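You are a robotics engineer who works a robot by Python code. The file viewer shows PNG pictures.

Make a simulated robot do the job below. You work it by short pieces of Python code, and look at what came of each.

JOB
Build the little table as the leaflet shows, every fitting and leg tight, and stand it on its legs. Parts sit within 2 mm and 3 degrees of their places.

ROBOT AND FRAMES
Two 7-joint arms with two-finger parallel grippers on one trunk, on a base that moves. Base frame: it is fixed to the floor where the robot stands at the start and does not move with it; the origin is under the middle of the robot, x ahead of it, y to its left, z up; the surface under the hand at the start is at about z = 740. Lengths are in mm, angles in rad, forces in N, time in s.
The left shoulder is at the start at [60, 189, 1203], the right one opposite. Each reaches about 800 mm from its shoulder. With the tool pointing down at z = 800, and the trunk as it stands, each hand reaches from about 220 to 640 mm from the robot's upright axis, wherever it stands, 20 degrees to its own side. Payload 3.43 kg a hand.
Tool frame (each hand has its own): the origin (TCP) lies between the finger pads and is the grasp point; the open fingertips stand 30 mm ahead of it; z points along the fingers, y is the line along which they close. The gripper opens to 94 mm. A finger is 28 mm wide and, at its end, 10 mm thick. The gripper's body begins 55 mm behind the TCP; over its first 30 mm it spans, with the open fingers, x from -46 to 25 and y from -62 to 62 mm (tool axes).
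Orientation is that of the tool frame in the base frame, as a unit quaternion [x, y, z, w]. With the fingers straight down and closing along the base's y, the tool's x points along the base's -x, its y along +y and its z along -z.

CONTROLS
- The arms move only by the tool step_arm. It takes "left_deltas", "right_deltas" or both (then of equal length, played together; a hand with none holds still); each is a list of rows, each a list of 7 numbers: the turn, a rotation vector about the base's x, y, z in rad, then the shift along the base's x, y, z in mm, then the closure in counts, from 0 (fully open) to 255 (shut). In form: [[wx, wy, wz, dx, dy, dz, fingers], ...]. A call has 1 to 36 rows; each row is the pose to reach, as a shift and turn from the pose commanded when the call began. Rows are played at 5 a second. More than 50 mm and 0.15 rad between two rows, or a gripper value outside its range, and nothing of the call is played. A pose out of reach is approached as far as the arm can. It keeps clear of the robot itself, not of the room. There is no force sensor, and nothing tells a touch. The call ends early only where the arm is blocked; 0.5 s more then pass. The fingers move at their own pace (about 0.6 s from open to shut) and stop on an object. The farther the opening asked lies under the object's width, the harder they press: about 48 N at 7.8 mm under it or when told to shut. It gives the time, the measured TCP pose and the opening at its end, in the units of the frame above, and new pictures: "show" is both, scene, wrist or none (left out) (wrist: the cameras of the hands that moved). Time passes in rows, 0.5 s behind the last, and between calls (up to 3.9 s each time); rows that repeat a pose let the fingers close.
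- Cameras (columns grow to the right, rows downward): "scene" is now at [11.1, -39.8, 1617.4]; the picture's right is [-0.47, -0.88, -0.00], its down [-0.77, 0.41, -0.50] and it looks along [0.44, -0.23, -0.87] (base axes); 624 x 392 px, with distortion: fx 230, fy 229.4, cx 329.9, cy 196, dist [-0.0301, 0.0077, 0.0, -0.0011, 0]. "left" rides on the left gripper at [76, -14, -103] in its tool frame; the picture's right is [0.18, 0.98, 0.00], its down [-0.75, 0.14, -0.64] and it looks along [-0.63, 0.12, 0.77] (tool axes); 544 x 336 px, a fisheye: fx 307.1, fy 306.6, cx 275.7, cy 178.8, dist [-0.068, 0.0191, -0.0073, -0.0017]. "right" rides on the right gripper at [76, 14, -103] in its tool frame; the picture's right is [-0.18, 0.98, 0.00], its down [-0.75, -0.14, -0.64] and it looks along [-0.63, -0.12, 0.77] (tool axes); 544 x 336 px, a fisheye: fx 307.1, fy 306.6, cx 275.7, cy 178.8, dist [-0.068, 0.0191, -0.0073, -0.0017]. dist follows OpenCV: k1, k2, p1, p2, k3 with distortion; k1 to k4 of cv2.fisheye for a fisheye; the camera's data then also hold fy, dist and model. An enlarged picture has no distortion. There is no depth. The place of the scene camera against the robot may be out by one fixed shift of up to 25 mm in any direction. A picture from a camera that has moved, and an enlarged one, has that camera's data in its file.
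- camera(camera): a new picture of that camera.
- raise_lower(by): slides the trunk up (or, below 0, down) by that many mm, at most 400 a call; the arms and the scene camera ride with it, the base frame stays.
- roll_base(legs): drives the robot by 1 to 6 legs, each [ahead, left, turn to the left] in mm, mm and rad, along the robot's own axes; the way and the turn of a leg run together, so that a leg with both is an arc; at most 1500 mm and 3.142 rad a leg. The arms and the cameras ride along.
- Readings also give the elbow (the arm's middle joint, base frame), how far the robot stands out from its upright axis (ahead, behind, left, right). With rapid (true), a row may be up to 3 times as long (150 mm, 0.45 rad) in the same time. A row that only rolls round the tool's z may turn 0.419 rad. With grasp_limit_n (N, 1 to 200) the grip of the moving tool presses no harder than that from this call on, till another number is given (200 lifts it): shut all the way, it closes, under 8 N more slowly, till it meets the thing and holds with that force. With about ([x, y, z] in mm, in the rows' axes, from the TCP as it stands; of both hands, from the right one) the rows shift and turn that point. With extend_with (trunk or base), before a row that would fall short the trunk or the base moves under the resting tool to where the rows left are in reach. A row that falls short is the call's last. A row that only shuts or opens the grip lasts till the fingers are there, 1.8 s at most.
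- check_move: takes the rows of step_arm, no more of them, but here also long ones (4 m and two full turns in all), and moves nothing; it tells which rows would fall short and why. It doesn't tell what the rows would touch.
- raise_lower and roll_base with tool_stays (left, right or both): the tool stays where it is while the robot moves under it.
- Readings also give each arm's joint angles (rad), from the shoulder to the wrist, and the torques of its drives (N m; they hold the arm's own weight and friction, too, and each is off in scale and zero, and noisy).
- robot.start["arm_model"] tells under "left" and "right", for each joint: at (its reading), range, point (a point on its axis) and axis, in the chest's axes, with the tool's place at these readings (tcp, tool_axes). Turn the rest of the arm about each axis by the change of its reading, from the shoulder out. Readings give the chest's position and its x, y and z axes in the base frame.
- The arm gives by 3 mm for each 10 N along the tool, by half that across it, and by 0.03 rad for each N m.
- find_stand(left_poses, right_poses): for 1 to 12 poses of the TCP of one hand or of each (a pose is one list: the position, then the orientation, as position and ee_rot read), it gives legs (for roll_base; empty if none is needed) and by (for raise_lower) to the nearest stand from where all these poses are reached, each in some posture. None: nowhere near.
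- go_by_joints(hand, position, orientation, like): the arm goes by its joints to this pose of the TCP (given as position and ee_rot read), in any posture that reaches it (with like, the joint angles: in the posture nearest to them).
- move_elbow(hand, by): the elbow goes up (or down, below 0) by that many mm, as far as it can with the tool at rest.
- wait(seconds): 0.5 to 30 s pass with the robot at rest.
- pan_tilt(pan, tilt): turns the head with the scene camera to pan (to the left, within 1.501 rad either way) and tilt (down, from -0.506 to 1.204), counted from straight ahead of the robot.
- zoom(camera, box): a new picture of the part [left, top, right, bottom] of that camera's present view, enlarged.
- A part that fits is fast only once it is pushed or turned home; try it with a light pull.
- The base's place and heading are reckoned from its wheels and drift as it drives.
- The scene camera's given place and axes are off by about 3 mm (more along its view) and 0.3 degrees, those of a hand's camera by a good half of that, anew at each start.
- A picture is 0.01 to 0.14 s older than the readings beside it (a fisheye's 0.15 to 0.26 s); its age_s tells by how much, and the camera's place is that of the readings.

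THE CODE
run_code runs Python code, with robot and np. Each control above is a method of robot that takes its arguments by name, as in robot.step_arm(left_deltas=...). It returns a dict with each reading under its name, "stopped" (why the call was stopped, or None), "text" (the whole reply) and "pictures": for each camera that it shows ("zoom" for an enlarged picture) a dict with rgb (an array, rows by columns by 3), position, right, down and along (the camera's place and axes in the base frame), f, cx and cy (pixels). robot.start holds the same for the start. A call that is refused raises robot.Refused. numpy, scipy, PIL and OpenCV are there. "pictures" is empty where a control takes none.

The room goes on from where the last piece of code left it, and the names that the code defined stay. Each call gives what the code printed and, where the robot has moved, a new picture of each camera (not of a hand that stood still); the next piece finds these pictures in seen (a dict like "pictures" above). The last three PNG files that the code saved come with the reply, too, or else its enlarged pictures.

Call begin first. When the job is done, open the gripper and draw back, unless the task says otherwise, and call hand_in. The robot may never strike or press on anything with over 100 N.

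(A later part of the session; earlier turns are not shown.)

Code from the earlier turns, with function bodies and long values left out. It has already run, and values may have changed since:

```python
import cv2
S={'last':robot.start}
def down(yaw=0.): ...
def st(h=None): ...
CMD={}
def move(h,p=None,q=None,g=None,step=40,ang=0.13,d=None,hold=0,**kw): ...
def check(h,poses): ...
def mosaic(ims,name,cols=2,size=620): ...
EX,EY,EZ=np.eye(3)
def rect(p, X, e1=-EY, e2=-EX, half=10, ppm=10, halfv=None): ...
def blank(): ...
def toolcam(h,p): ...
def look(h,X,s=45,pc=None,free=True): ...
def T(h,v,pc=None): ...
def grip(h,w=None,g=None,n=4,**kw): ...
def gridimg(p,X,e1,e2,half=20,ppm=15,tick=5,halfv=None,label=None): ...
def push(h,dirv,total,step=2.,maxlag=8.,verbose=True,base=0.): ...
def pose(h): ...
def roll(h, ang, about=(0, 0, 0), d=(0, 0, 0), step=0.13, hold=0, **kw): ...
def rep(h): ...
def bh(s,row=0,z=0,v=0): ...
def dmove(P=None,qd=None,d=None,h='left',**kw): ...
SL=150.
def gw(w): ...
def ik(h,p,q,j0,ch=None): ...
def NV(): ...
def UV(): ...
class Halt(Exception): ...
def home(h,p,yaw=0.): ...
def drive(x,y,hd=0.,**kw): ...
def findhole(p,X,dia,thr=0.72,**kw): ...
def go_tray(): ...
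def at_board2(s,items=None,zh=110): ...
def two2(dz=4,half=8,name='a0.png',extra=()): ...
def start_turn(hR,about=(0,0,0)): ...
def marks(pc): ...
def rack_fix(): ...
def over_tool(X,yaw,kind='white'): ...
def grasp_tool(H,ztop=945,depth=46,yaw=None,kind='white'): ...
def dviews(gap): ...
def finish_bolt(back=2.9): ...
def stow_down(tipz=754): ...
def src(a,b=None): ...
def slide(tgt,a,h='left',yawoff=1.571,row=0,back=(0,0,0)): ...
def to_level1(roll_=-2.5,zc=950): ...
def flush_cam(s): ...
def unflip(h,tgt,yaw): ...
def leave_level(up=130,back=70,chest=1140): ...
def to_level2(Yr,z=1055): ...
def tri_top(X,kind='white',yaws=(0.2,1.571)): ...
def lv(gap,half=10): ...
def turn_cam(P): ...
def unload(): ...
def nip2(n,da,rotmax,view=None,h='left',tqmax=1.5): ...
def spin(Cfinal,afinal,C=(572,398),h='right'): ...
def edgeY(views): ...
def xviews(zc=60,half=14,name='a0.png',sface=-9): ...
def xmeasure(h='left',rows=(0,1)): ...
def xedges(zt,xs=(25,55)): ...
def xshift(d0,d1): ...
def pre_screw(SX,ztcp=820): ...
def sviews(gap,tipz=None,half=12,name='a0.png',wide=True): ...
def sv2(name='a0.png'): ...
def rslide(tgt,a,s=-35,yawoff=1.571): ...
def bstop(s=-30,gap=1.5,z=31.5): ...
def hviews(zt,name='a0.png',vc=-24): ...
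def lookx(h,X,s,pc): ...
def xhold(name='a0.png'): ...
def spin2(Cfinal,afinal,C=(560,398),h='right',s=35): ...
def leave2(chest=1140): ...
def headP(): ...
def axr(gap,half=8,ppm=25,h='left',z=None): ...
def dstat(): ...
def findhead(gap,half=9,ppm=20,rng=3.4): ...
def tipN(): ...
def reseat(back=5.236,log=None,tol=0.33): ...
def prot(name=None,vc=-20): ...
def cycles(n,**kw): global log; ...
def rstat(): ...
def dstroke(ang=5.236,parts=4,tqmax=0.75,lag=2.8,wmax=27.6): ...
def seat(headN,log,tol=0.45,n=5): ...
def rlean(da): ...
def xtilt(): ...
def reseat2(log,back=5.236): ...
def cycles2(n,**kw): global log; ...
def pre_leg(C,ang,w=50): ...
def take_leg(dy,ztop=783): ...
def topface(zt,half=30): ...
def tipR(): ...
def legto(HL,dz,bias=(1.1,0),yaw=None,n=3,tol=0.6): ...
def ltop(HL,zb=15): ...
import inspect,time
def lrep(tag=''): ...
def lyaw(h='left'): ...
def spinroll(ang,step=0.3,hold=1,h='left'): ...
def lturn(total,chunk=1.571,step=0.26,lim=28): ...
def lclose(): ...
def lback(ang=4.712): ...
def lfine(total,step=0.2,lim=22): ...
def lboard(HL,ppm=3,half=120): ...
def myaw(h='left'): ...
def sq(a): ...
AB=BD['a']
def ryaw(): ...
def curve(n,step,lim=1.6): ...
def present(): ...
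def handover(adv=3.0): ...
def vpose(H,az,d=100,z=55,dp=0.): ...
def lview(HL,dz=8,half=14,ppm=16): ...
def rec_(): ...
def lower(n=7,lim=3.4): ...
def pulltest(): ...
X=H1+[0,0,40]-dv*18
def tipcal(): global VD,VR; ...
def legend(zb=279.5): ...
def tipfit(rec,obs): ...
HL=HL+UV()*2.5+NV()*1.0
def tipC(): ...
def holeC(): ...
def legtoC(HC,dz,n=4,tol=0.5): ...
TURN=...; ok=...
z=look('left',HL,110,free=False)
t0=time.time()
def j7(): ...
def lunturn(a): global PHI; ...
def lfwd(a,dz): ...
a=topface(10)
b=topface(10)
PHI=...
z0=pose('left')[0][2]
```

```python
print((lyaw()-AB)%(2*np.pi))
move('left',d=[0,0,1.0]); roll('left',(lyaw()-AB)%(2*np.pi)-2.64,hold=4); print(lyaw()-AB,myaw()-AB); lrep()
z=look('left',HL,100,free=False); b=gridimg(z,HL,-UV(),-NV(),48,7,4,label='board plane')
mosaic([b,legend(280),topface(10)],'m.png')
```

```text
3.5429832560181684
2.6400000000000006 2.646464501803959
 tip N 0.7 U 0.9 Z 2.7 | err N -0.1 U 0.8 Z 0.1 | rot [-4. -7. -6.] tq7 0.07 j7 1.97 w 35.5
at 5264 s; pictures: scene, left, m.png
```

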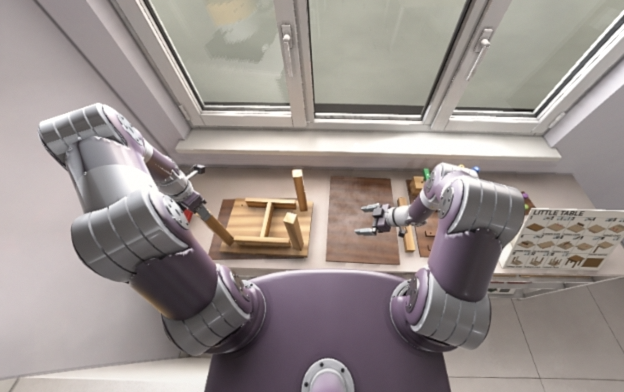

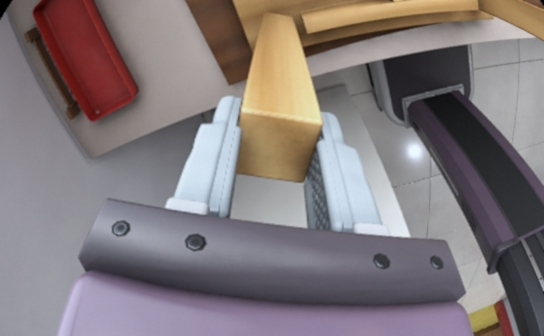

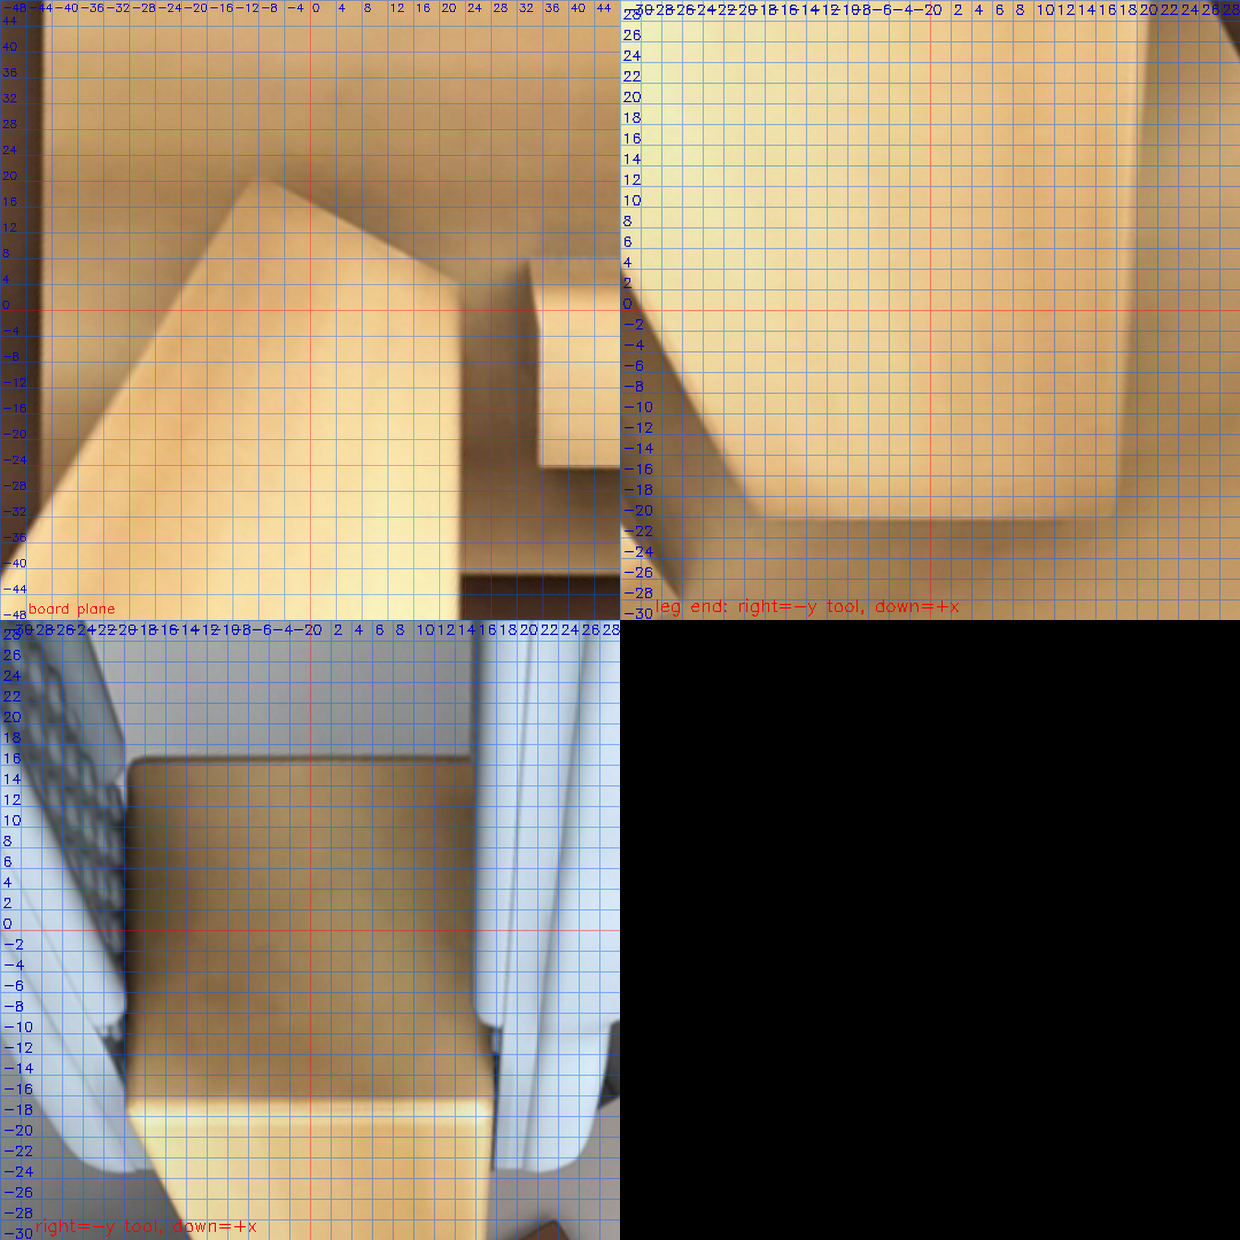

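```python
move('left',d=-NV()*0.9+UV()*0.8,hold=2); lrep()
lower(lim=3.0); move('left',d=[0,0,-0.5],hold=1); lrep(); print('start yaw',myaw()-AB)
TURN=0
for k in range(5):
    roll('left',0.97,d=[0,0,-0.19],step=0.12,hold=1); TURN+=0.97; lrep(k)
    if abs(dstat()['rot'])>35: break
pulltest(); dmove(d=[0,0,-3.4],hold=2); lrep(); blank()
```

```text
tip N 0.9 U 3.0 Z 1.6 | err N 0.9 U 2.1 Z -1.0 | rot [-4. -7. -6.] tq7 -0.01 j7 1.97 w 35.5
 tip N 0.9 U 0.1 Z 1.7 | err N 0.9 U -0.8 Z 0.3 | rot [-4. -7. -6.] tq7 -0.02 j7 1.969 w 35.5
 tip N -0.3 U 2.3 Z 1.3 | err N -0.3 U 1.4 Z 1.1 | rot [-4. -7. -6.] tq7 -0.03 j7 1.969 w 35.5
 tip N -0.2 U 3.0 Z -1.0 | err N -0.2 U 2.2 Z 0.0 | rot [-4. -7. -6.] tq7 -0.02 j7 1.969 w 35.5
 tip N -0.0 U 3.1 Z -1.4 | err N -0.0 U 1.7 Z 0.8 | rot [-2. -8. -6.] tq7 -0.04 j7 1.972 w 35.5
 tip N 0.2 U 1.9 Z -0.7 | err N 0.9 U 0.5 Z 2.7 | rot [ -3. -10.  -6.] tq7 0.0 j7 1.976 w 35.5
 tip N 0.4 U 1.8 Z -0.7 | err N 1.0 U 0.9 Z 3.9 | rot [-5. -9. -6.] tq7 -0.05 j7 1.974 w 35.5
 tip N 0.6 U 1.8 Z -0.7 | err N 1.2 U 0.9 Z 4.4 | rot [-5. -9. -6.] tq7 -0.01 j7 1.974 w 35.5
start yaw 2.646456725224019
0 tip N 2.4 U 0.1 Z -2.4 | err N 1.0 U 0.3 Z 2.9 | rot [ 2. -6. -5.] tq7 -0.01 j7 1.0 w 35.5
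1 tip N 1.8 U -1.3 Z -2.6 | err N 1.2 U 0.1 Z 2.9 | rot [  3. -10.  -6.] tq7 -0.06 j7 0.012 w 35.5
2 tip N 0.5 U -1.5 Z -2.8 | err N 1.1 U 0.2 Z 2.9 | rot [  1. -13. -10.] tq7 0.01 j7 -0.974 w 35.5
3 tip N -1.4 U -0.7 Z -1.5 | err N 1.1 U -0.5 Z 4.4 | rot [ -1. -11.  -5.] tq7 -0.05 j7 -1.953 w 35.5
4 tip N -1.3 U 1.3 Z -1.7 | err N 1.0 U 0.1 Z 4.4 | rot [ -2. -11.  -9.] tq7 -0.03 j7 -2.902 w 35.5
pull tip N -1.0 U 2.0 Z -1.8 | err N 0.1 U 2.0 Z -2.5 | rot [ -8. -12. -11.] tq7 -0.05 j7 -2.913 w 35.5
rose -0.1 of 6.8
 tip N -0.5 U 3.0 Z -2.1 | err N 1.0 U 1.8 Z 0.6 | rot [-4. -9. -9.] tq7 0.03 j7 -2.906 w 35.5
at 5284 s; pictures: scene, left, n.png
```

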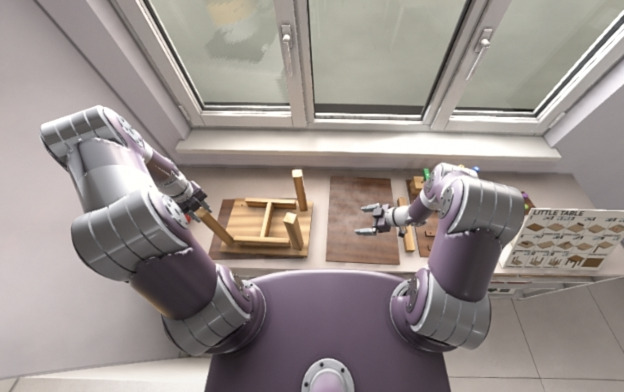

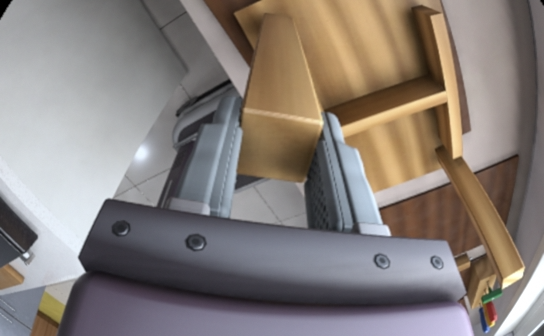

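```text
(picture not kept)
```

```python
grip('left',42,n=4); a=topface(10)
def rundown():
    global TURN
    ok=True
    while ok and TURN+4.712<53.5:
        lback(); lclose(); d,ok=lturn(4.712); TURN+=d
    for k in range(3):
        if not ok: break
        lback(); lclose(); rest=4.712
        if 54.2-TURN>0.5:
            a_=min(rest,54.2-TURN); d,ok=lturn(a_,chunk=0.4,lim=18); TURN+=d; rest-=d
        if ok and rest>0.01: d,ok=lfine(rest,step=0.06,lim=16); TURN+=d
    move('left',hold=2); s=dstat(); ps=-sq(myaw()-AB)
    print('TURN %.2f past square %.3f'%(TURN,ps),s,'-> at 2.4 Nm: %.3f'%(ps+(2.4+s['tq'])/11-0.02))
rundown(); lrep()
z=look('left',HL,110,free=False)
mosaic([gridimg(z,HL,-UV(),-NV(),60,8,4,halfv=60,label='board plane'),a,topface(10)],'m.png')
```

```text
turned 4.71 [(-0.01, 5), (0.02, 1), (0.03, 5)] w 35.2 errZ 0.3
turned 4.71 [(0.05, 3), (0.01, 3), (0.03, 5)] w 35.4 errZ 0.6
turned 4.71 [(0.04, 3), (0.04, 3), (0.03, 5)] w 35.4 errZ -0.2
turned 4.71 [(0.02, 3), (-0.02, 4), (0.05, 3)] w 35.5 errZ -0.5
turned 4.71 [(0.03, 5), (-0.02, 6), (0.04, 3)] w 35.3 errZ -0.3
turned 4.71 [(0.02, 7), (-0.03, 4), (-0.06, 5)] w 35.5 errZ 0.1
turned 4.71 [(-0.04, 3), (-0.02, 4), (0.02, 5)] w 35.1 errZ -1.3
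turned 4.71 [(0.02, 7), (0.0, 1), (-0.01, 5)] w 35.2 errZ 0.2
turned 4.71 [(-0.05, 5), (-0.02, 6), (0.03, 7)] w 35.8 errZ -0.5
turned 4.71 [(-0.01, 7), (-0.02, 6), (0.08, 7)] w 35.5 errZ -0.6
turned 2.23 [(-0.02, 6), (-0.04, 5), (-0.02, 10), (-0.05, 9), (-0.03, 8), (-0.02, 5)] w 35.5 errZ 0.5
TORQUE [(0.12, -0.1, 14), (0.18, 0.0, 12), (0.24, -0.03, 13), (0.3, -0.02, 11), (0.36, -0.03, 8), (0.42, -0.02, 17)]
TURN 54.62 past square 0.136 {'tq': -0.02, 'rot': 12, 'lag': -1.9, 'w': 35.5, 'j7': -0.834, 'rw': 94.1} -> at 2.4 Nm: 0.332
 tip N 0.0 U 0.4 Z -12.6 | err N 1.9 U 0.8 Z 0.4 | rot [ -3.  -8. -12.] tq7 -0.02 j7 -0.834 w 35.5
at 5429 s; pictures: scene, left, m.png
```

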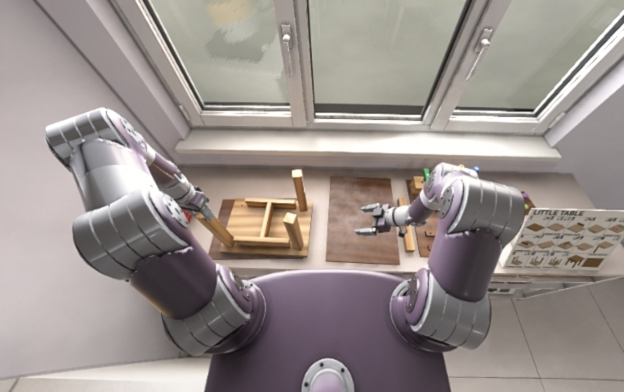

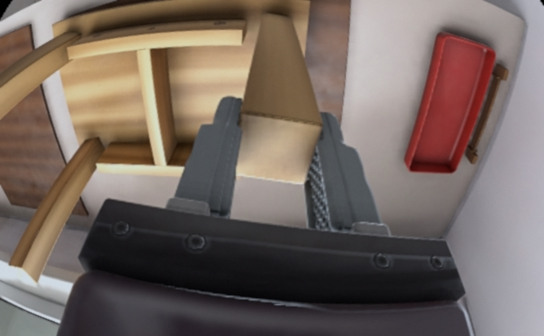

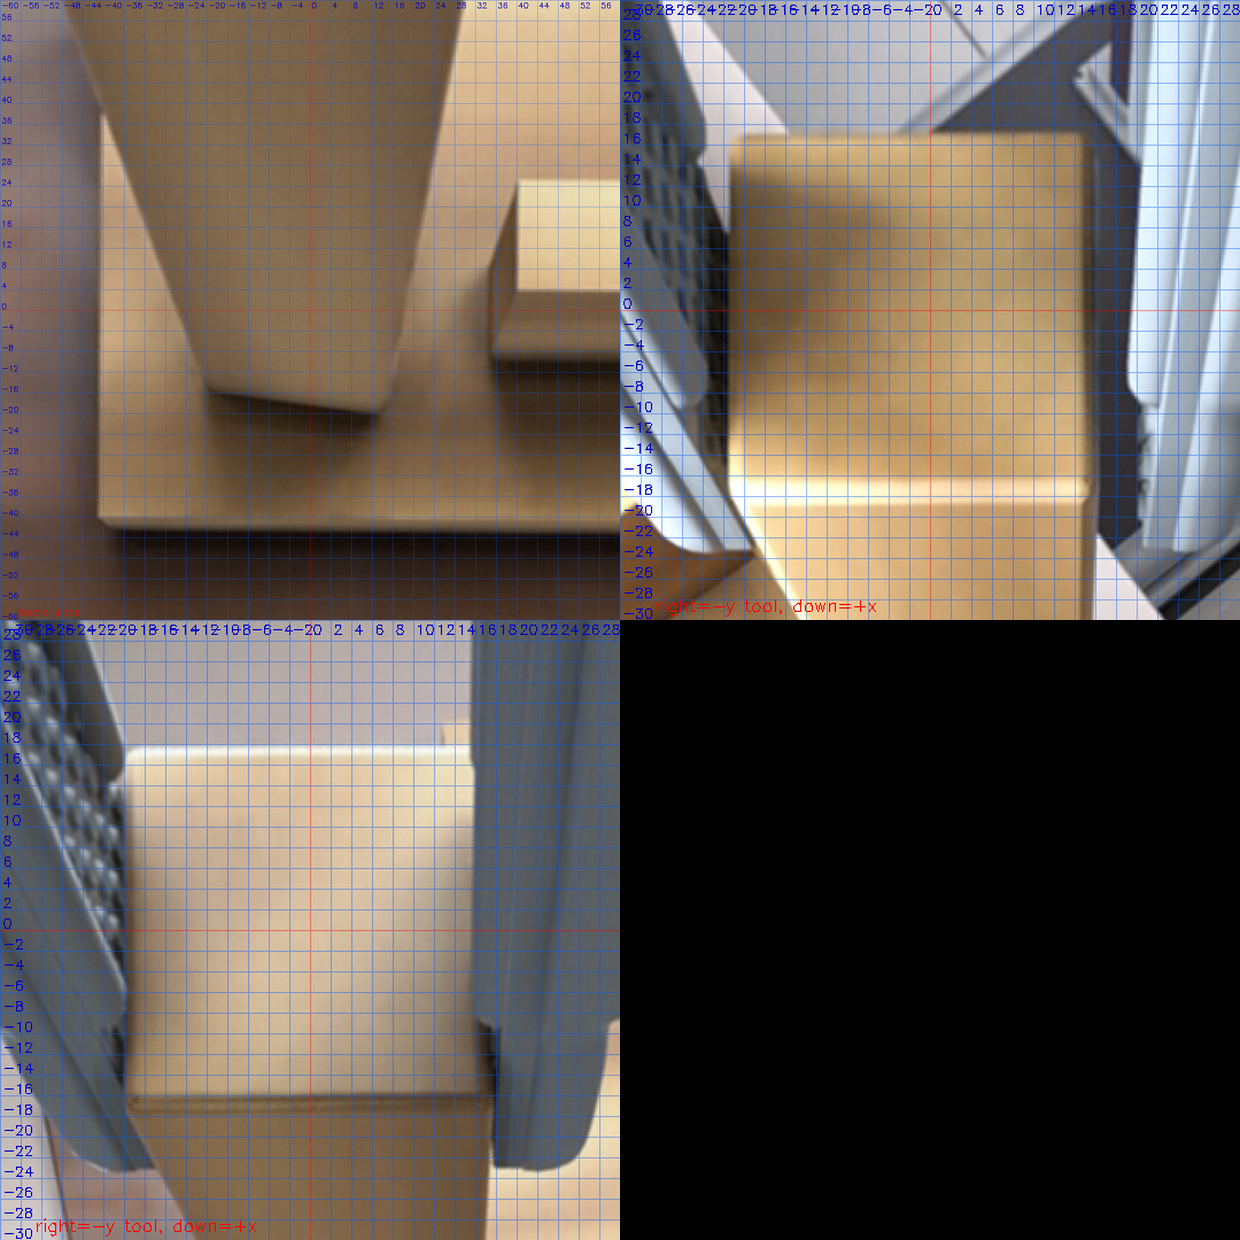

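```python
def lfine(total,step=0.06,lim=0.42):
    done=0; out=[]
    while done<total-1e-6:
        a=min(step,total-done); roll('left',a,step=0.13,hold=0); done+=a; s=dstat(); out.append((round(done,2),s['tq'],s['rot']))
        if s['tq']<-lim or s['rot']>32: print('TORQUE',out[-6:]); return done,False
    print('turned',round(done,2),'min tq',min(o[1] for o in out)); return done,True
def seatrep():
    move('left',hold=2); s=dstat(); ps=-sq(myaw()-AB)
    print('TURN %.2f past square %.3f'%(TURN,ps),s,'-> at 2.4 Nm: %.3f'%(ps+(2.4+s['tq'])/11-0.02))
def rundown():
    global TURN
    ok=True
    while ok and TURN+4.712<53.5:
        lback(); lclose(); d,ok=lturn(4.712); TURN+=d
    for k in range(3):
        if not ok: break
        lback(); lclose(); rest=4.712
        if 54.2-TURN>0.5:
            a_=min(rest,54.2-TURN); d,ok=lturn(a_,chunk=0.4,lim=24); TURN+=d; rest-=d
        if ok and rest>0.01: d,ok=lfine(rest); TURN+=d
    seatrep()
d,ok=lfine(2.06); TURN+=d
if ok: lback(); lclose(); d,ok=lfine(4.712); TURN+=d
seatrep(); blank()
```

```text
TORQUE [(0.9, 0.01, 12), (0.96, 0.01, 12), (1.02, -0.02, 6), (1.08, 0.01, 22), (1.14, -0.35, 24), (1.2, -0.8, 42)]
TURN 55.82 past square -0.252 {'tq': -0.71, 'rot': 29, 'lag': -1.2, 'w': 35.4, 'j7': -2.03, 'rw': 94.1} -> at 2.4 Nm: -0.118
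at 5439 s; pictures: scene, left, n.png
```

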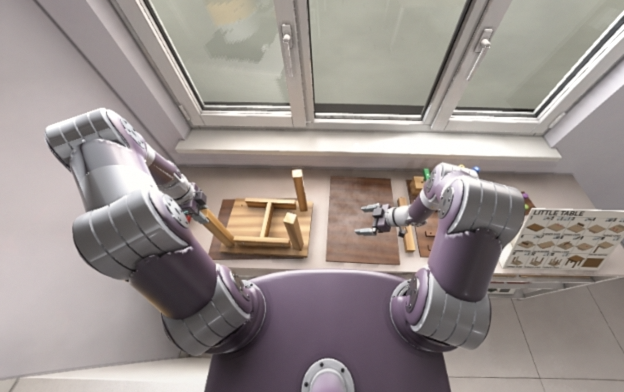

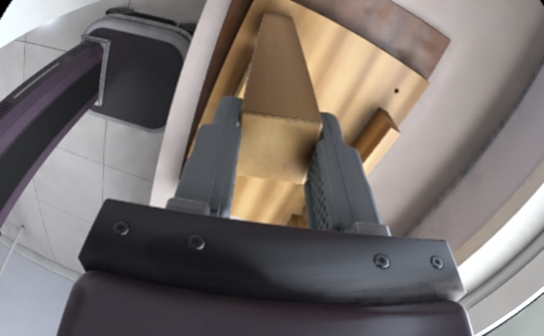

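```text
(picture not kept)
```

```python
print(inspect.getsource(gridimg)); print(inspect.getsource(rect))
roll('left',-0.12,step=0.04,hold=2); print(dstat()); A12=myaw()-AB; P12=pose('left')[0].copy(); print(sq(A12),P12)
grip('left',66,n=4); move('left',d=[0,0,60],step=20)
move('left',[570,330,1130],down(AB+0.18)); 
H1,H2=bh(-SL,0),bh(-SL,1)
move('left',H2+[-2,1,325],down(AB+0.18),hold=2); st('left')
move('left',H2+[-2,1,279],step=15,hold=4); st('left'); a=topface(10)
az=np.pi/2+AB-0.27; dv=np.array([np.cos(az),np.sin(az),0]); rv_=np.array([np.sin(az),-np.cos(az),0])
p,q=vpose(H1,az,85,90)
print(check('right',[(p-dv*40+[0,0,20],q),(p,q),vpose(H1,az,22,90)]))
move('right',p-dv*40+[0,0,20],q); move('right',p,q,hold=4); st('right')
X=H1+[0,0,40]-dv*18; z=look('right',X,90,free=False)
mosaic([a,gridimg(z,X,rv_,-EZ,50,6,4,label='near face of leg 10')],'m.png')
```

```text
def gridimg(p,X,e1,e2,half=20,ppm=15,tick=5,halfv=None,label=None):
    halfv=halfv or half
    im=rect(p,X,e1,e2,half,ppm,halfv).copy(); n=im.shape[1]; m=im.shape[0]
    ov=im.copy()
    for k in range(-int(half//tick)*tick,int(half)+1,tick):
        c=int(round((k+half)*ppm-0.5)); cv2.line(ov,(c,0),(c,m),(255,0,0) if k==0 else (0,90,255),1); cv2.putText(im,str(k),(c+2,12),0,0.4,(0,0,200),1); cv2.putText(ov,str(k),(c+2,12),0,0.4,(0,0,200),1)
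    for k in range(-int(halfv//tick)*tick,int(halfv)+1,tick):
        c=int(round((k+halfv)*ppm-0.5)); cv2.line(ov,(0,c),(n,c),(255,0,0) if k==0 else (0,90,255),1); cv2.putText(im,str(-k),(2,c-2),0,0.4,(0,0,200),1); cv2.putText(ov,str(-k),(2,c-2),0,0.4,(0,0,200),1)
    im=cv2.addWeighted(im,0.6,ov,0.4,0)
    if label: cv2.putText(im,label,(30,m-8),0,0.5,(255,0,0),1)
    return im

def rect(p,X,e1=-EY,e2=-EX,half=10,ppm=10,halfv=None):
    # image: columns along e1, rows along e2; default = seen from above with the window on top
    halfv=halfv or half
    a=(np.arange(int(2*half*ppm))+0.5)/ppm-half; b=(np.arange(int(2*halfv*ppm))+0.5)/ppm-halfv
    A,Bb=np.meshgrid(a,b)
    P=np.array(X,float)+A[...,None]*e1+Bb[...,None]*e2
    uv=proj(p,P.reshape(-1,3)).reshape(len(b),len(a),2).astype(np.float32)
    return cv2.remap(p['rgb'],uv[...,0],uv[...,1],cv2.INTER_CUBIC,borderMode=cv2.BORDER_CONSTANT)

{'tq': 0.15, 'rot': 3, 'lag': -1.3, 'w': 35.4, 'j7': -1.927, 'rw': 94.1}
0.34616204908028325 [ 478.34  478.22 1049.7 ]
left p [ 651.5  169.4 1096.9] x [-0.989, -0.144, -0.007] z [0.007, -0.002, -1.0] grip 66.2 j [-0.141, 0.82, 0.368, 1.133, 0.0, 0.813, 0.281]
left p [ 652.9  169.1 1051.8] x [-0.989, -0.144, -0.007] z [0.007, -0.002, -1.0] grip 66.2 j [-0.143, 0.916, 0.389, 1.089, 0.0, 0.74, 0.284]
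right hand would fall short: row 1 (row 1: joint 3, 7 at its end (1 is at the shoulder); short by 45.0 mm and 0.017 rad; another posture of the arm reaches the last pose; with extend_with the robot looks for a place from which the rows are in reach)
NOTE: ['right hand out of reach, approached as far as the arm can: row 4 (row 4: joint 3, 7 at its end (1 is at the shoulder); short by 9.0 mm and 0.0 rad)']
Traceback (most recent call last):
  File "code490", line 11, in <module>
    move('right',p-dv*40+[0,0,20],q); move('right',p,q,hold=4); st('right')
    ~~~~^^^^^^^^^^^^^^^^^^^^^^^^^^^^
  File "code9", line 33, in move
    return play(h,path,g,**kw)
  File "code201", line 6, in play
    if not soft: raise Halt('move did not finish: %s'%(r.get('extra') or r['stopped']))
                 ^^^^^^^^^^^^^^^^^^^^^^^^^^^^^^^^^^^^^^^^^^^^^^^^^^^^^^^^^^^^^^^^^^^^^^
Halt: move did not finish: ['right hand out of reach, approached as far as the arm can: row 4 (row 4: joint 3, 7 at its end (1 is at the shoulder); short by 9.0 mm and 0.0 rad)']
at 5452 s; pictures: scene, right, left, 7735_zoom.png
```

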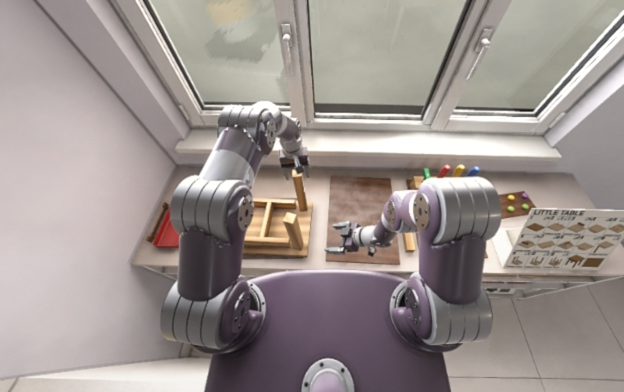

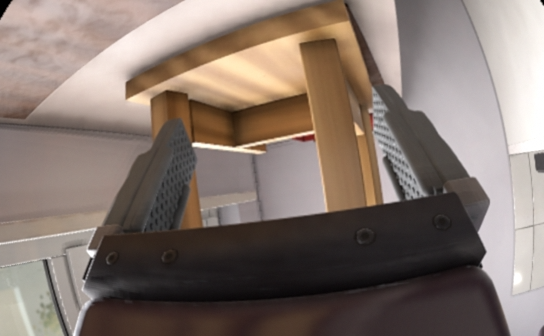

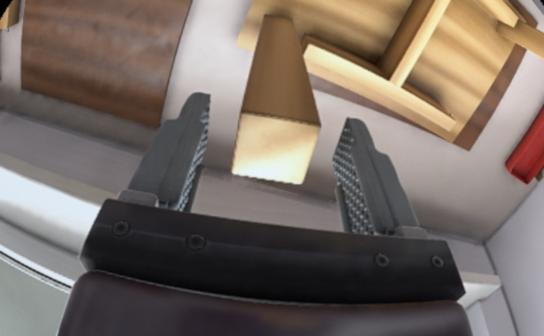

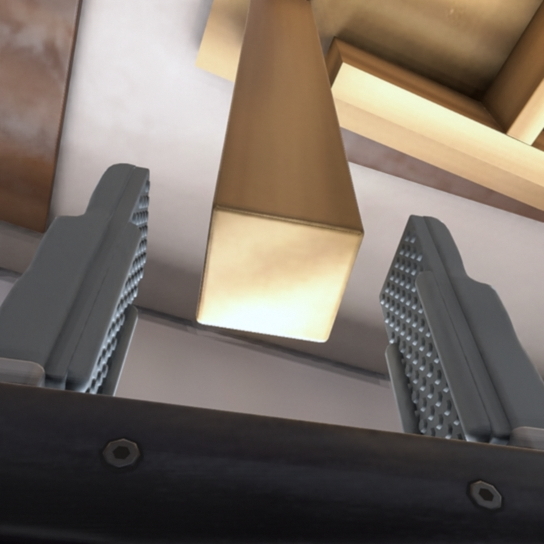

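```python
def cmove(h,poses,**kw):
    t=check(h,poses)
    if 'every row' not in t: raise Halt(t)
    for i,(p,q) in enumerate(poses): r=move(h,p,q,**(kw if i==len(poses)-1 else {}))
    return r
def topfind(zt=10):
    z=toolcam('left',look('left',T('left',[0,0,zt]),130,free=False)); ppm=8; half=30
    im=rect(z,[0,0,zt],-EY,EX,half,ppm).astype(np.float32); im=cv2.GaussianBlur(im,(0,0),1.5)
    gx=np.abs(cv2.Sobel(im,cv2.CV_32F,1,0)).sum(2); gy=np.abs(cv2.Sobel(im,cv2.CV_32F,0,1)).sum(2)
    I=lambda v:int(round((v+half)*ppm)); px=np.sqrt(gx[I(-10):I(10)]).mean(0); py=np.sqrt(gy[:,I(-9):I(9)]).mean(1)
    best=max((px[I(c-w/2)]+px[I(c+w/2)],c,w) for c in np.arange(-6,6,0.125) for w in np.arange(34.5,36.8,0.25))
    yb=max((py[I(v)],v) for v in np.arange(-23,-12,0.125))[1]
    c,w=best[1:]; x=yb+17.6
    print('leg top in tool: x %.1f y %.1f width %.1f'%(x,-c,w))
    return np.array([x,-c,0]),gridimg(z,[0,0,zt],-EY,EX,half,9,2,label='right=-y tool, down=+x')
p,q=vpose(H1,az,80,75)
cmove('right',[(p,q)],hold=4); st('right')
X=H1+[0,0,40]-dv*18; z=look('right',X,90,free=False)
off,a=topfind()
mosaic([a,gridimg(z,X,rv_,-EZ,50,6,4,label='near face of leg 10')],'m.png')
```

```text
right p [440.6  98.6 846.2] x [-0.204, -0.629, -0.75] z [0.228, 0.715, -0.661] grip 94.1 j [-0.368, 1.059, 1.564, 0.412, 2.18, 0.785, -3.026]
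leg top in tool: x 0.2 y 0.1 width 34.5
at 5454 s; pictures: scene, right, m.png
```

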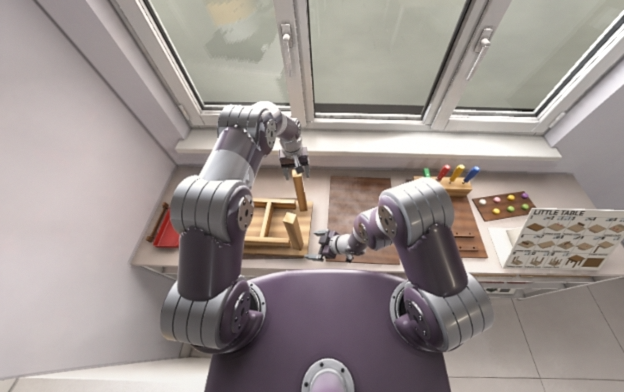

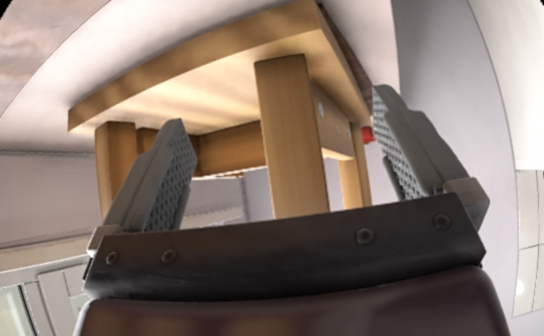

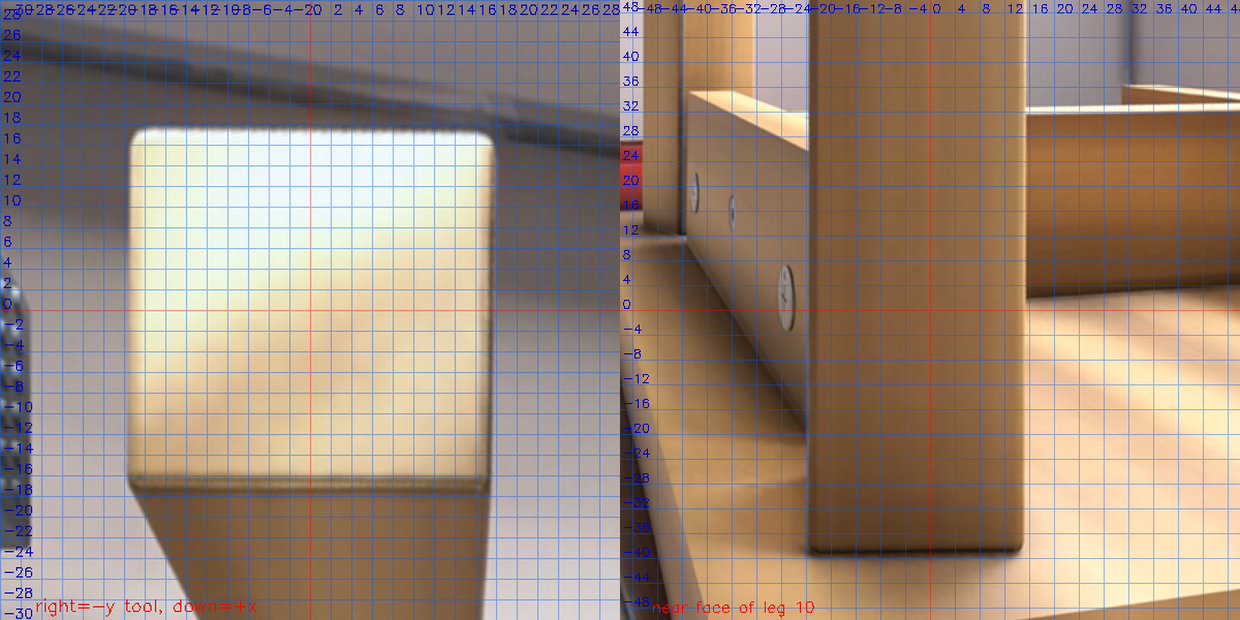

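```python
def rhold(H,az,z,side=0.,depth=22):
    dv=np.array([np.cos(az),np.sin(az),0]); rv_=np.array([np.sin(az),-np.cos(az),0]); q=vpose(H,az)[1]
    tg=H-dv*depth+rv_*side+[0,0,z]
    cmove('right',[(tg-dv*25,q)],g=gw(60),step=20); l=push('right',dv,25,step=8.4,maxlag=4,verbose=False); print(np.round(l,1))
    e=tg-pose('right')[0]; move('right',d=rv_*(e@rv_)*0.8)
    w=grip('right',g=255,n=6); rep('right')
    if not 34<w<40.5: raise Halt('hold')
    S['dv']=dv
def rfree():
    grip('right',70,n=4); move('right',d=-S['dv']*55,step=20,g=0)
rhold(H1,az,75,-2.0,21)
lclose(); r0=pose('right')[0].copy()
print(curve(9,-0.035,lim=3)); roll('left',-0.66,step=0.1,hold=2); print(dstat(),sq(myaw()-AB)); A11=myaw()-AB; P11=pose('left')[0].copy()
grip('left',66,n=4); move('left',d=[0,0,60],step=20); rfree()
az2=(myaw())%(np.pi/2); print('face az',az2)
jr=np.array(S['last']['right_joint angles'])
for z in (75,130,180):
    p,q=vpose(H2,az2,22,z); j,e=ik('right',p,q,jr); print(z,j.round(2),round(e,1),check('right',[vpose(H2,az2,130,z),vpose(H2,az2,80,z),(p,q)])[:200])
blank()
```

```text
[-0.6  0.1 -0.5]
p [456.8 156.2 844.5] err [-0.   0.2 -1.7] rot(tool) [-3.  2.  0.] j7 -2.92 tq7 -0.12 w 39.5
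[(-0.186, 1.22, -29, 35.5, 0.0), (-0.194, 2.19, -56, 35.3, -0.1), (-0.239, 1.94, -46, 35.3, -0.1), (-0.275, 1.54, -45, 35.3, -0.0), (-0.331, 0.83, -24, 35.3, -0.1), (-0.386, 0.39, -4, 35.3, -0.1), (-0.428, 0.26, 3, 35.3, -1.0), (-0.466, 0.08, 6, 35.3, -1.0), (-0.506, -0.01, 11, 35.3, -1.0)]
{'tq': -0.03, 'rot': 13, 'lag': -0.4, 'w': 35.3, 'j7': 1.264, 'rw': 39.5} -0.40288969532004804
face az 1.1248720255839122
75 [-0.33  1.68  0.51  0.38  1.73  0.57 -2.34] 0.0 every row is in reach
130 [-0.33  1.35  0.78  0.45  1.75  0.57 -2.37] 0.0 every row is in reach
180 [-0.33  1.11  0.91  0.55  1.74  0.57 -2.36] 0.0 every row is in reach
at 5470 s; pictures: scene, right, left, n.png
```

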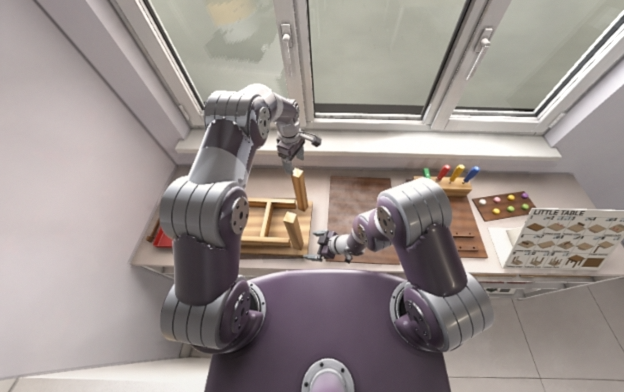

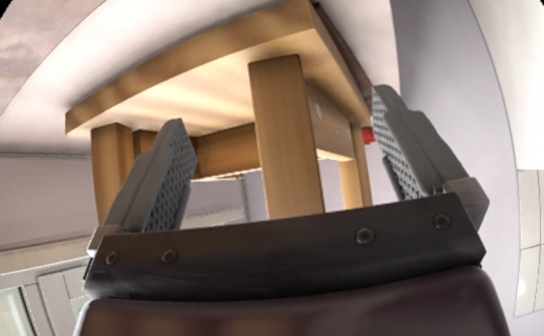

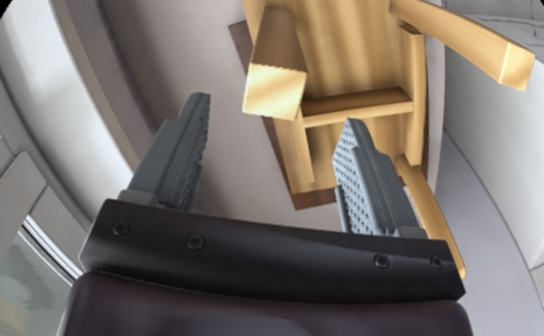

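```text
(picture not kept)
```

```python
move('left',H1+[-2,2,330],down(AB-0.25),hold=1); move('left',H1+[-2,2,279],step=15,hold=4); st('left')
cmove('right',[vpose(H2,az2,130,110),vpose(H2,az2,80,110)],hold=4); st('right')
dv2=np.array([np.cos(az2),np.sin(az2),0]); rv2=np.array([np.sin(az2),-np.cos(az2),0])
X=H2+[0,0,40]-dv2*18; z=look('right',X,90,free=False)
off,a=topfind()
mosaic([a,gridimg(z,X,rv2,-EZ,50,6,4,label='near face of leg 11')],'m.png')
```

```text
left p [ 461.7  179.  1050.5] x [-0.959, 0.282, -0.006] z [0.006, -0.001, -1.0] grip 66.5 j [-0.199, 0.356, 0.766, 1.787, -0.002, 0.225, -0.089]
right p [616.   93.9 882.3] x [-0.292, -0.594, -0.749] z [0.323, 0.676, -0.662] grip 93.5 j [-0.23, 1.269, 1.016, 0.384, 1.775, 0.637, -2.499]
leg top in tool: x -0.6 y 0.6 width 35.2
at 5478 s; pictures: scene, right, left, m.png
```

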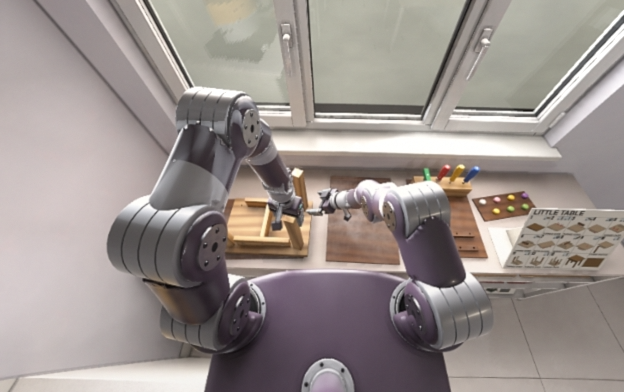

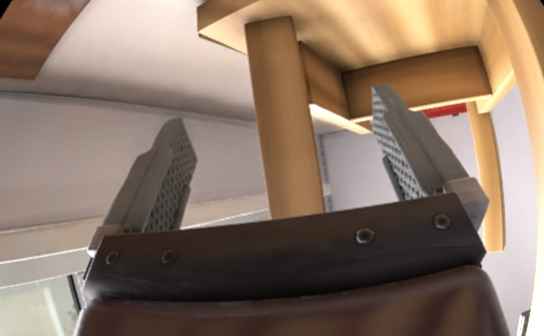

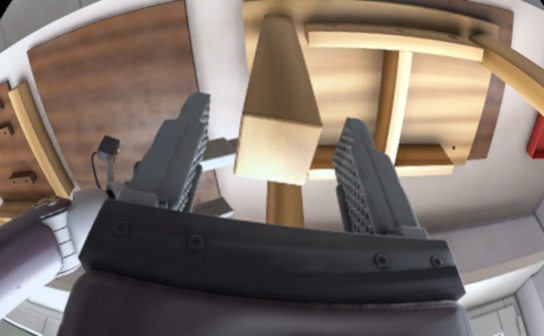

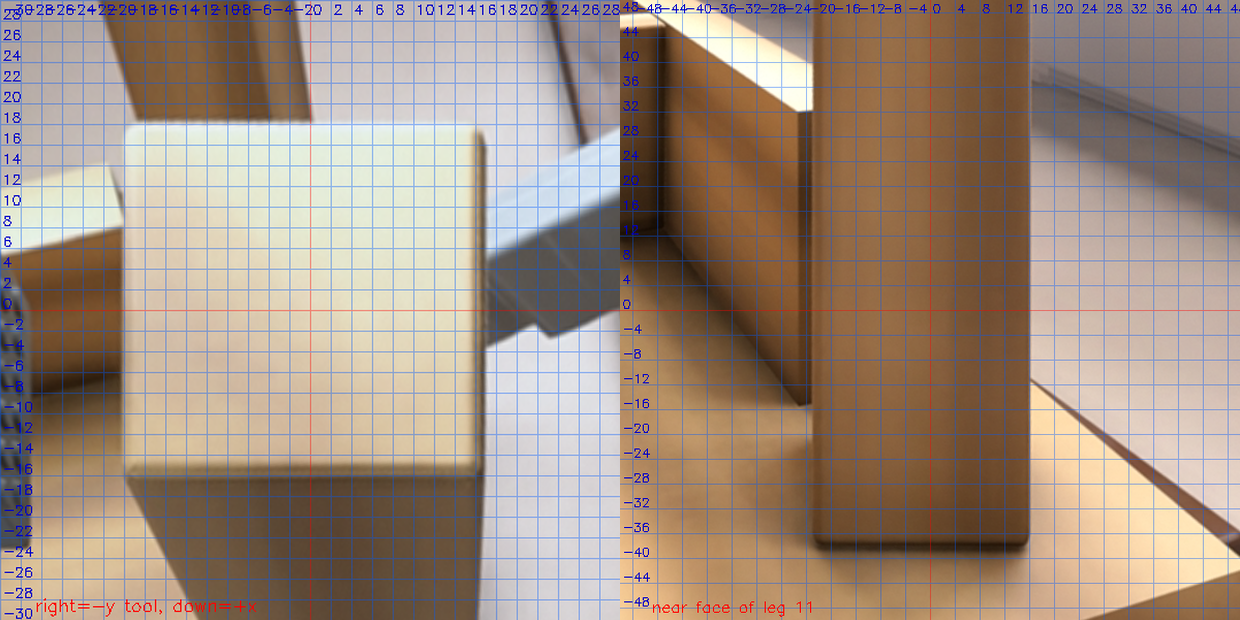

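```python
HL=H1+UV()*2-NV()*2
rhold(H2,az2,110,-1.4,21)
move('left',d=CMD['left'][1].apply(off*0.8)); lclose(); r0=pose('right')[0].copy()
PHI=56.0; print(curve(9,-0.035,lim=3)); PHI-=0.315; rfree()
def wrap(a): return (a+np.pi)%(2*np.pi)-np.pi
def unscrew(yhi):
    # yhi: wrist angle (to the board) at the end of a backward stroke
    a=(yhi-(lyaw()-AB))%(2*np.pi); lunturn(a)
    while PHI-1.571>3.4:
        a=min(3,int((PHI-3.4)//1.571))*np.pi/2
        lfwd(a,a*0.199); lunturn(a)
def lastout(total):
    global PHI
    grip('left',42,n=4); lfwd(4.712,0.0); lrep('regrip'); move('left',d=[0,0,-0.8])
    for k in range(4):
        roll('left',-total/4,step=0.15,d=[0,0,0.25],hold=1); PHI-=total/4; lrep('%.2f'%PHI)
    z0=pose('left')[0][2]
    for k in range(4):
        move('left',d=[0,0,1.4],hold=1); lrep('up')
        if pose('left')[0][2]-z0>1.8: return True
        if (pose('left')[0]-CMD['left'][0])[2]<-2.6: break
    return False
unscrew(1.69); lrep(); off,a=topfind(); mosaic([a],'m.png')
```

```text
[ 1.4  2.  -0.4]
p [643.1 148.8 880.3] err [-0.1 -0.5 -0.9] rot(tool) [1. 0. 5.] j7 -2.316 tq7 -0.03 w 39.7
[(0.238, 0.87, -23, 35.4, 0.0), (0.229, 1.69, -49, 35.4, 0.0), (0.206, 1.99, -61, 35.8, -0.2), (0.169, 1.8, -59, 36.0, -0.2), (0.125, 1.54, -50, 36.1, -0.2), (0.074, 1.02, -34, 36.1, -0.2), (-0.006, 0.02, 11, 35.7, -0.2), (-0.035, 0.0, 5, 35.7, -0.2), (-0.067, -0.07, 2, 35.7, -0.2)]
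phi 54.06 0.02 8 35.7 1.869 errZ 1.6
phi 49.35 0.01 5 35.5 1.899 errZ 2.4
phi 44.64 0.15 2 35.5 1.874 errZ 1.0
phi 39.92 0.05 14 35.4 1.894 errZ 1.2
phi 35.21 0.01 14 35.5 1.869 errZ 2.1
phi 30.50 -0.17 15 35.3 1.897 errZ 1.5
phi 25.79 0.16 6 35.8 1.885 errZ 2.0
phi 21.07 0.04 9 35.7 1.866 errZ 1.4
phi 16.36 -0.04 11 35.6 1.878 errZ 1.0
phi 11.65 -0.12 11 35.5 1.881 errZ 1.7
phi 6.94 0.09 8 35.7 1.881 errZ 0.7
phi 3.79 -0.08 11 35.4 1.876 errZ 1.2
 tip N 2.2 U 0.9 Z -1.1 | err N -0.1 U 1.7 Z 1.2 | rot [ -1.  -6. -11.] tq7 -0.08 j7 1.876 w 35.4
leg top in tool: x 0.7 y 0.6 width 34.8
at 5620 s; pictures: scene, right, left, m.png
```

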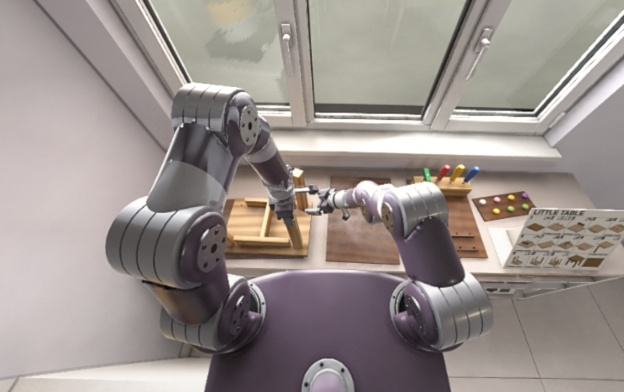

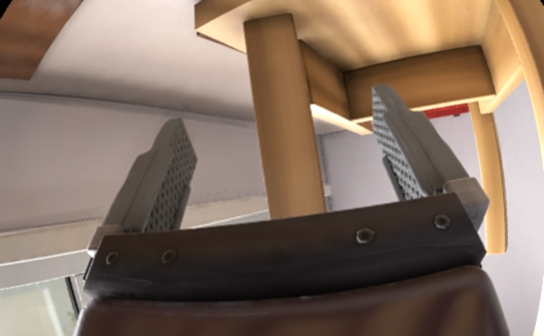

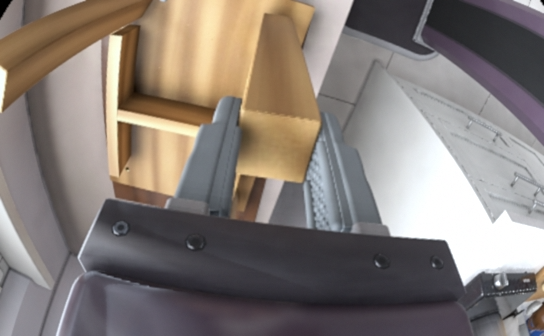

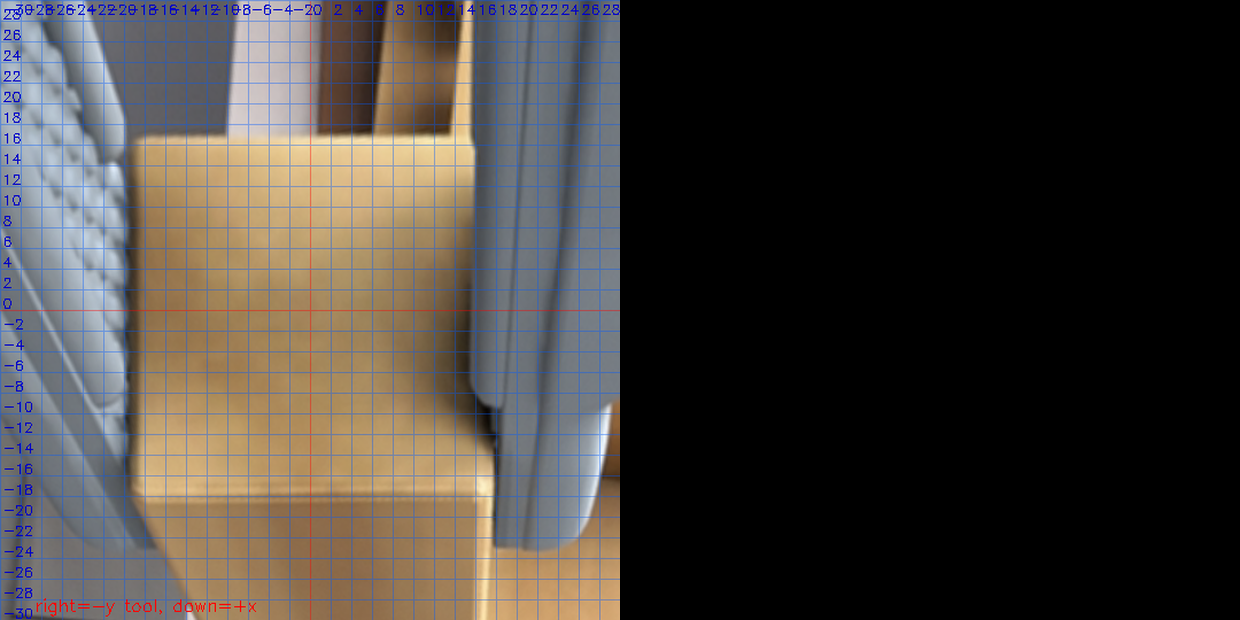

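```python
az=np.pi/2+AB-0.27; VD=np.array([np.cos(az),np.sin(az),0]); VR=np.array([np.sin(az),-np.cos(az),0])
cmove('right',[vpose(H2,az2,120,100),vpose(H1,az,80,66)],hold=3)
pulltest(); held=(pose('left')[0]-CMD['left'][0])[2]<-1.5; dmove(d=[0,0,-3.4],hold=2); a=lview(HL,4)
if not held: raise Halt('not held')
free=lastout(5.69); print('free',free,lyaw()-AB); move('left',hold=3)
mosaic([a,lview(HL,4),legend(280)],'m.png')
```

```text
pull tip N 3.4 U 0.0 Z -1.0 | err N 1.4 U 1.3 Z -2.1 | rot [ -2.  -4. -11.] tq7 0.08 j7 1.873 w 35.4
rose 0.3 of 3.4
regrip tip N 0.9 U 2.8 Z -2.1 | err N 0.6 U 0.7 Z 0.2 | rot [ -0. -10.  -7.] tq7 -0.09 j7 -2.876 w 35.5
2.37 tip N -0.2 U 1.1 Z -1.9 | err N 0.7 U 0.8 Z 0.9 | rot [ -1. -10.  -7.] tq7 -0.05 j7 -1.478 w 35.5
0.95 tip N 1.6 U -0.8 Z -1.6 | err N 0.5 U 0.8 Z 1.0 | rot [ -1. -13. -10.] tq7 -0.08 j7 -0.016 w 35.5
-0.47 tip N 3.2 U -2.1 Z -2.2 | err N 1.1 U 0.0 Z 0.1 | rot [  1.  -4. -11.] tq7 -0.12 j7 1.421 w 35.5
-1.90 tip N 3.4 U 1.4 Z -2.0 | err N 0.6 U 0.2 Z 0.1 | rot [ -0.  -4. -12.] tq7 -0.23 j7 2.834 w 35.5
up tip N 1.5 U 2.6 Z -0.8 | err N -0.1 U 1.4 Z -0.1 | rot [ -2.  -8. -12.] tq7 0.05 j7 2.833 w 35.5
up tip N 1.5 U 3.2 Z -0.6 | err N -0.7 U 1.4 Z -1.3 | rot [  1.  -7. -12.] tq7 -0.04 j7 2.836 w 35.5
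up tip N 2.6 U 0.7 Z -0.0 | err N 0.4 U -0.5 Z -2.1 | rot [ -1.  -6. -11.] tq7 0.06 j7 2.841 w 35.5
free True 2.668
at 5645 s; pictures: scene, right, left, m.png
```

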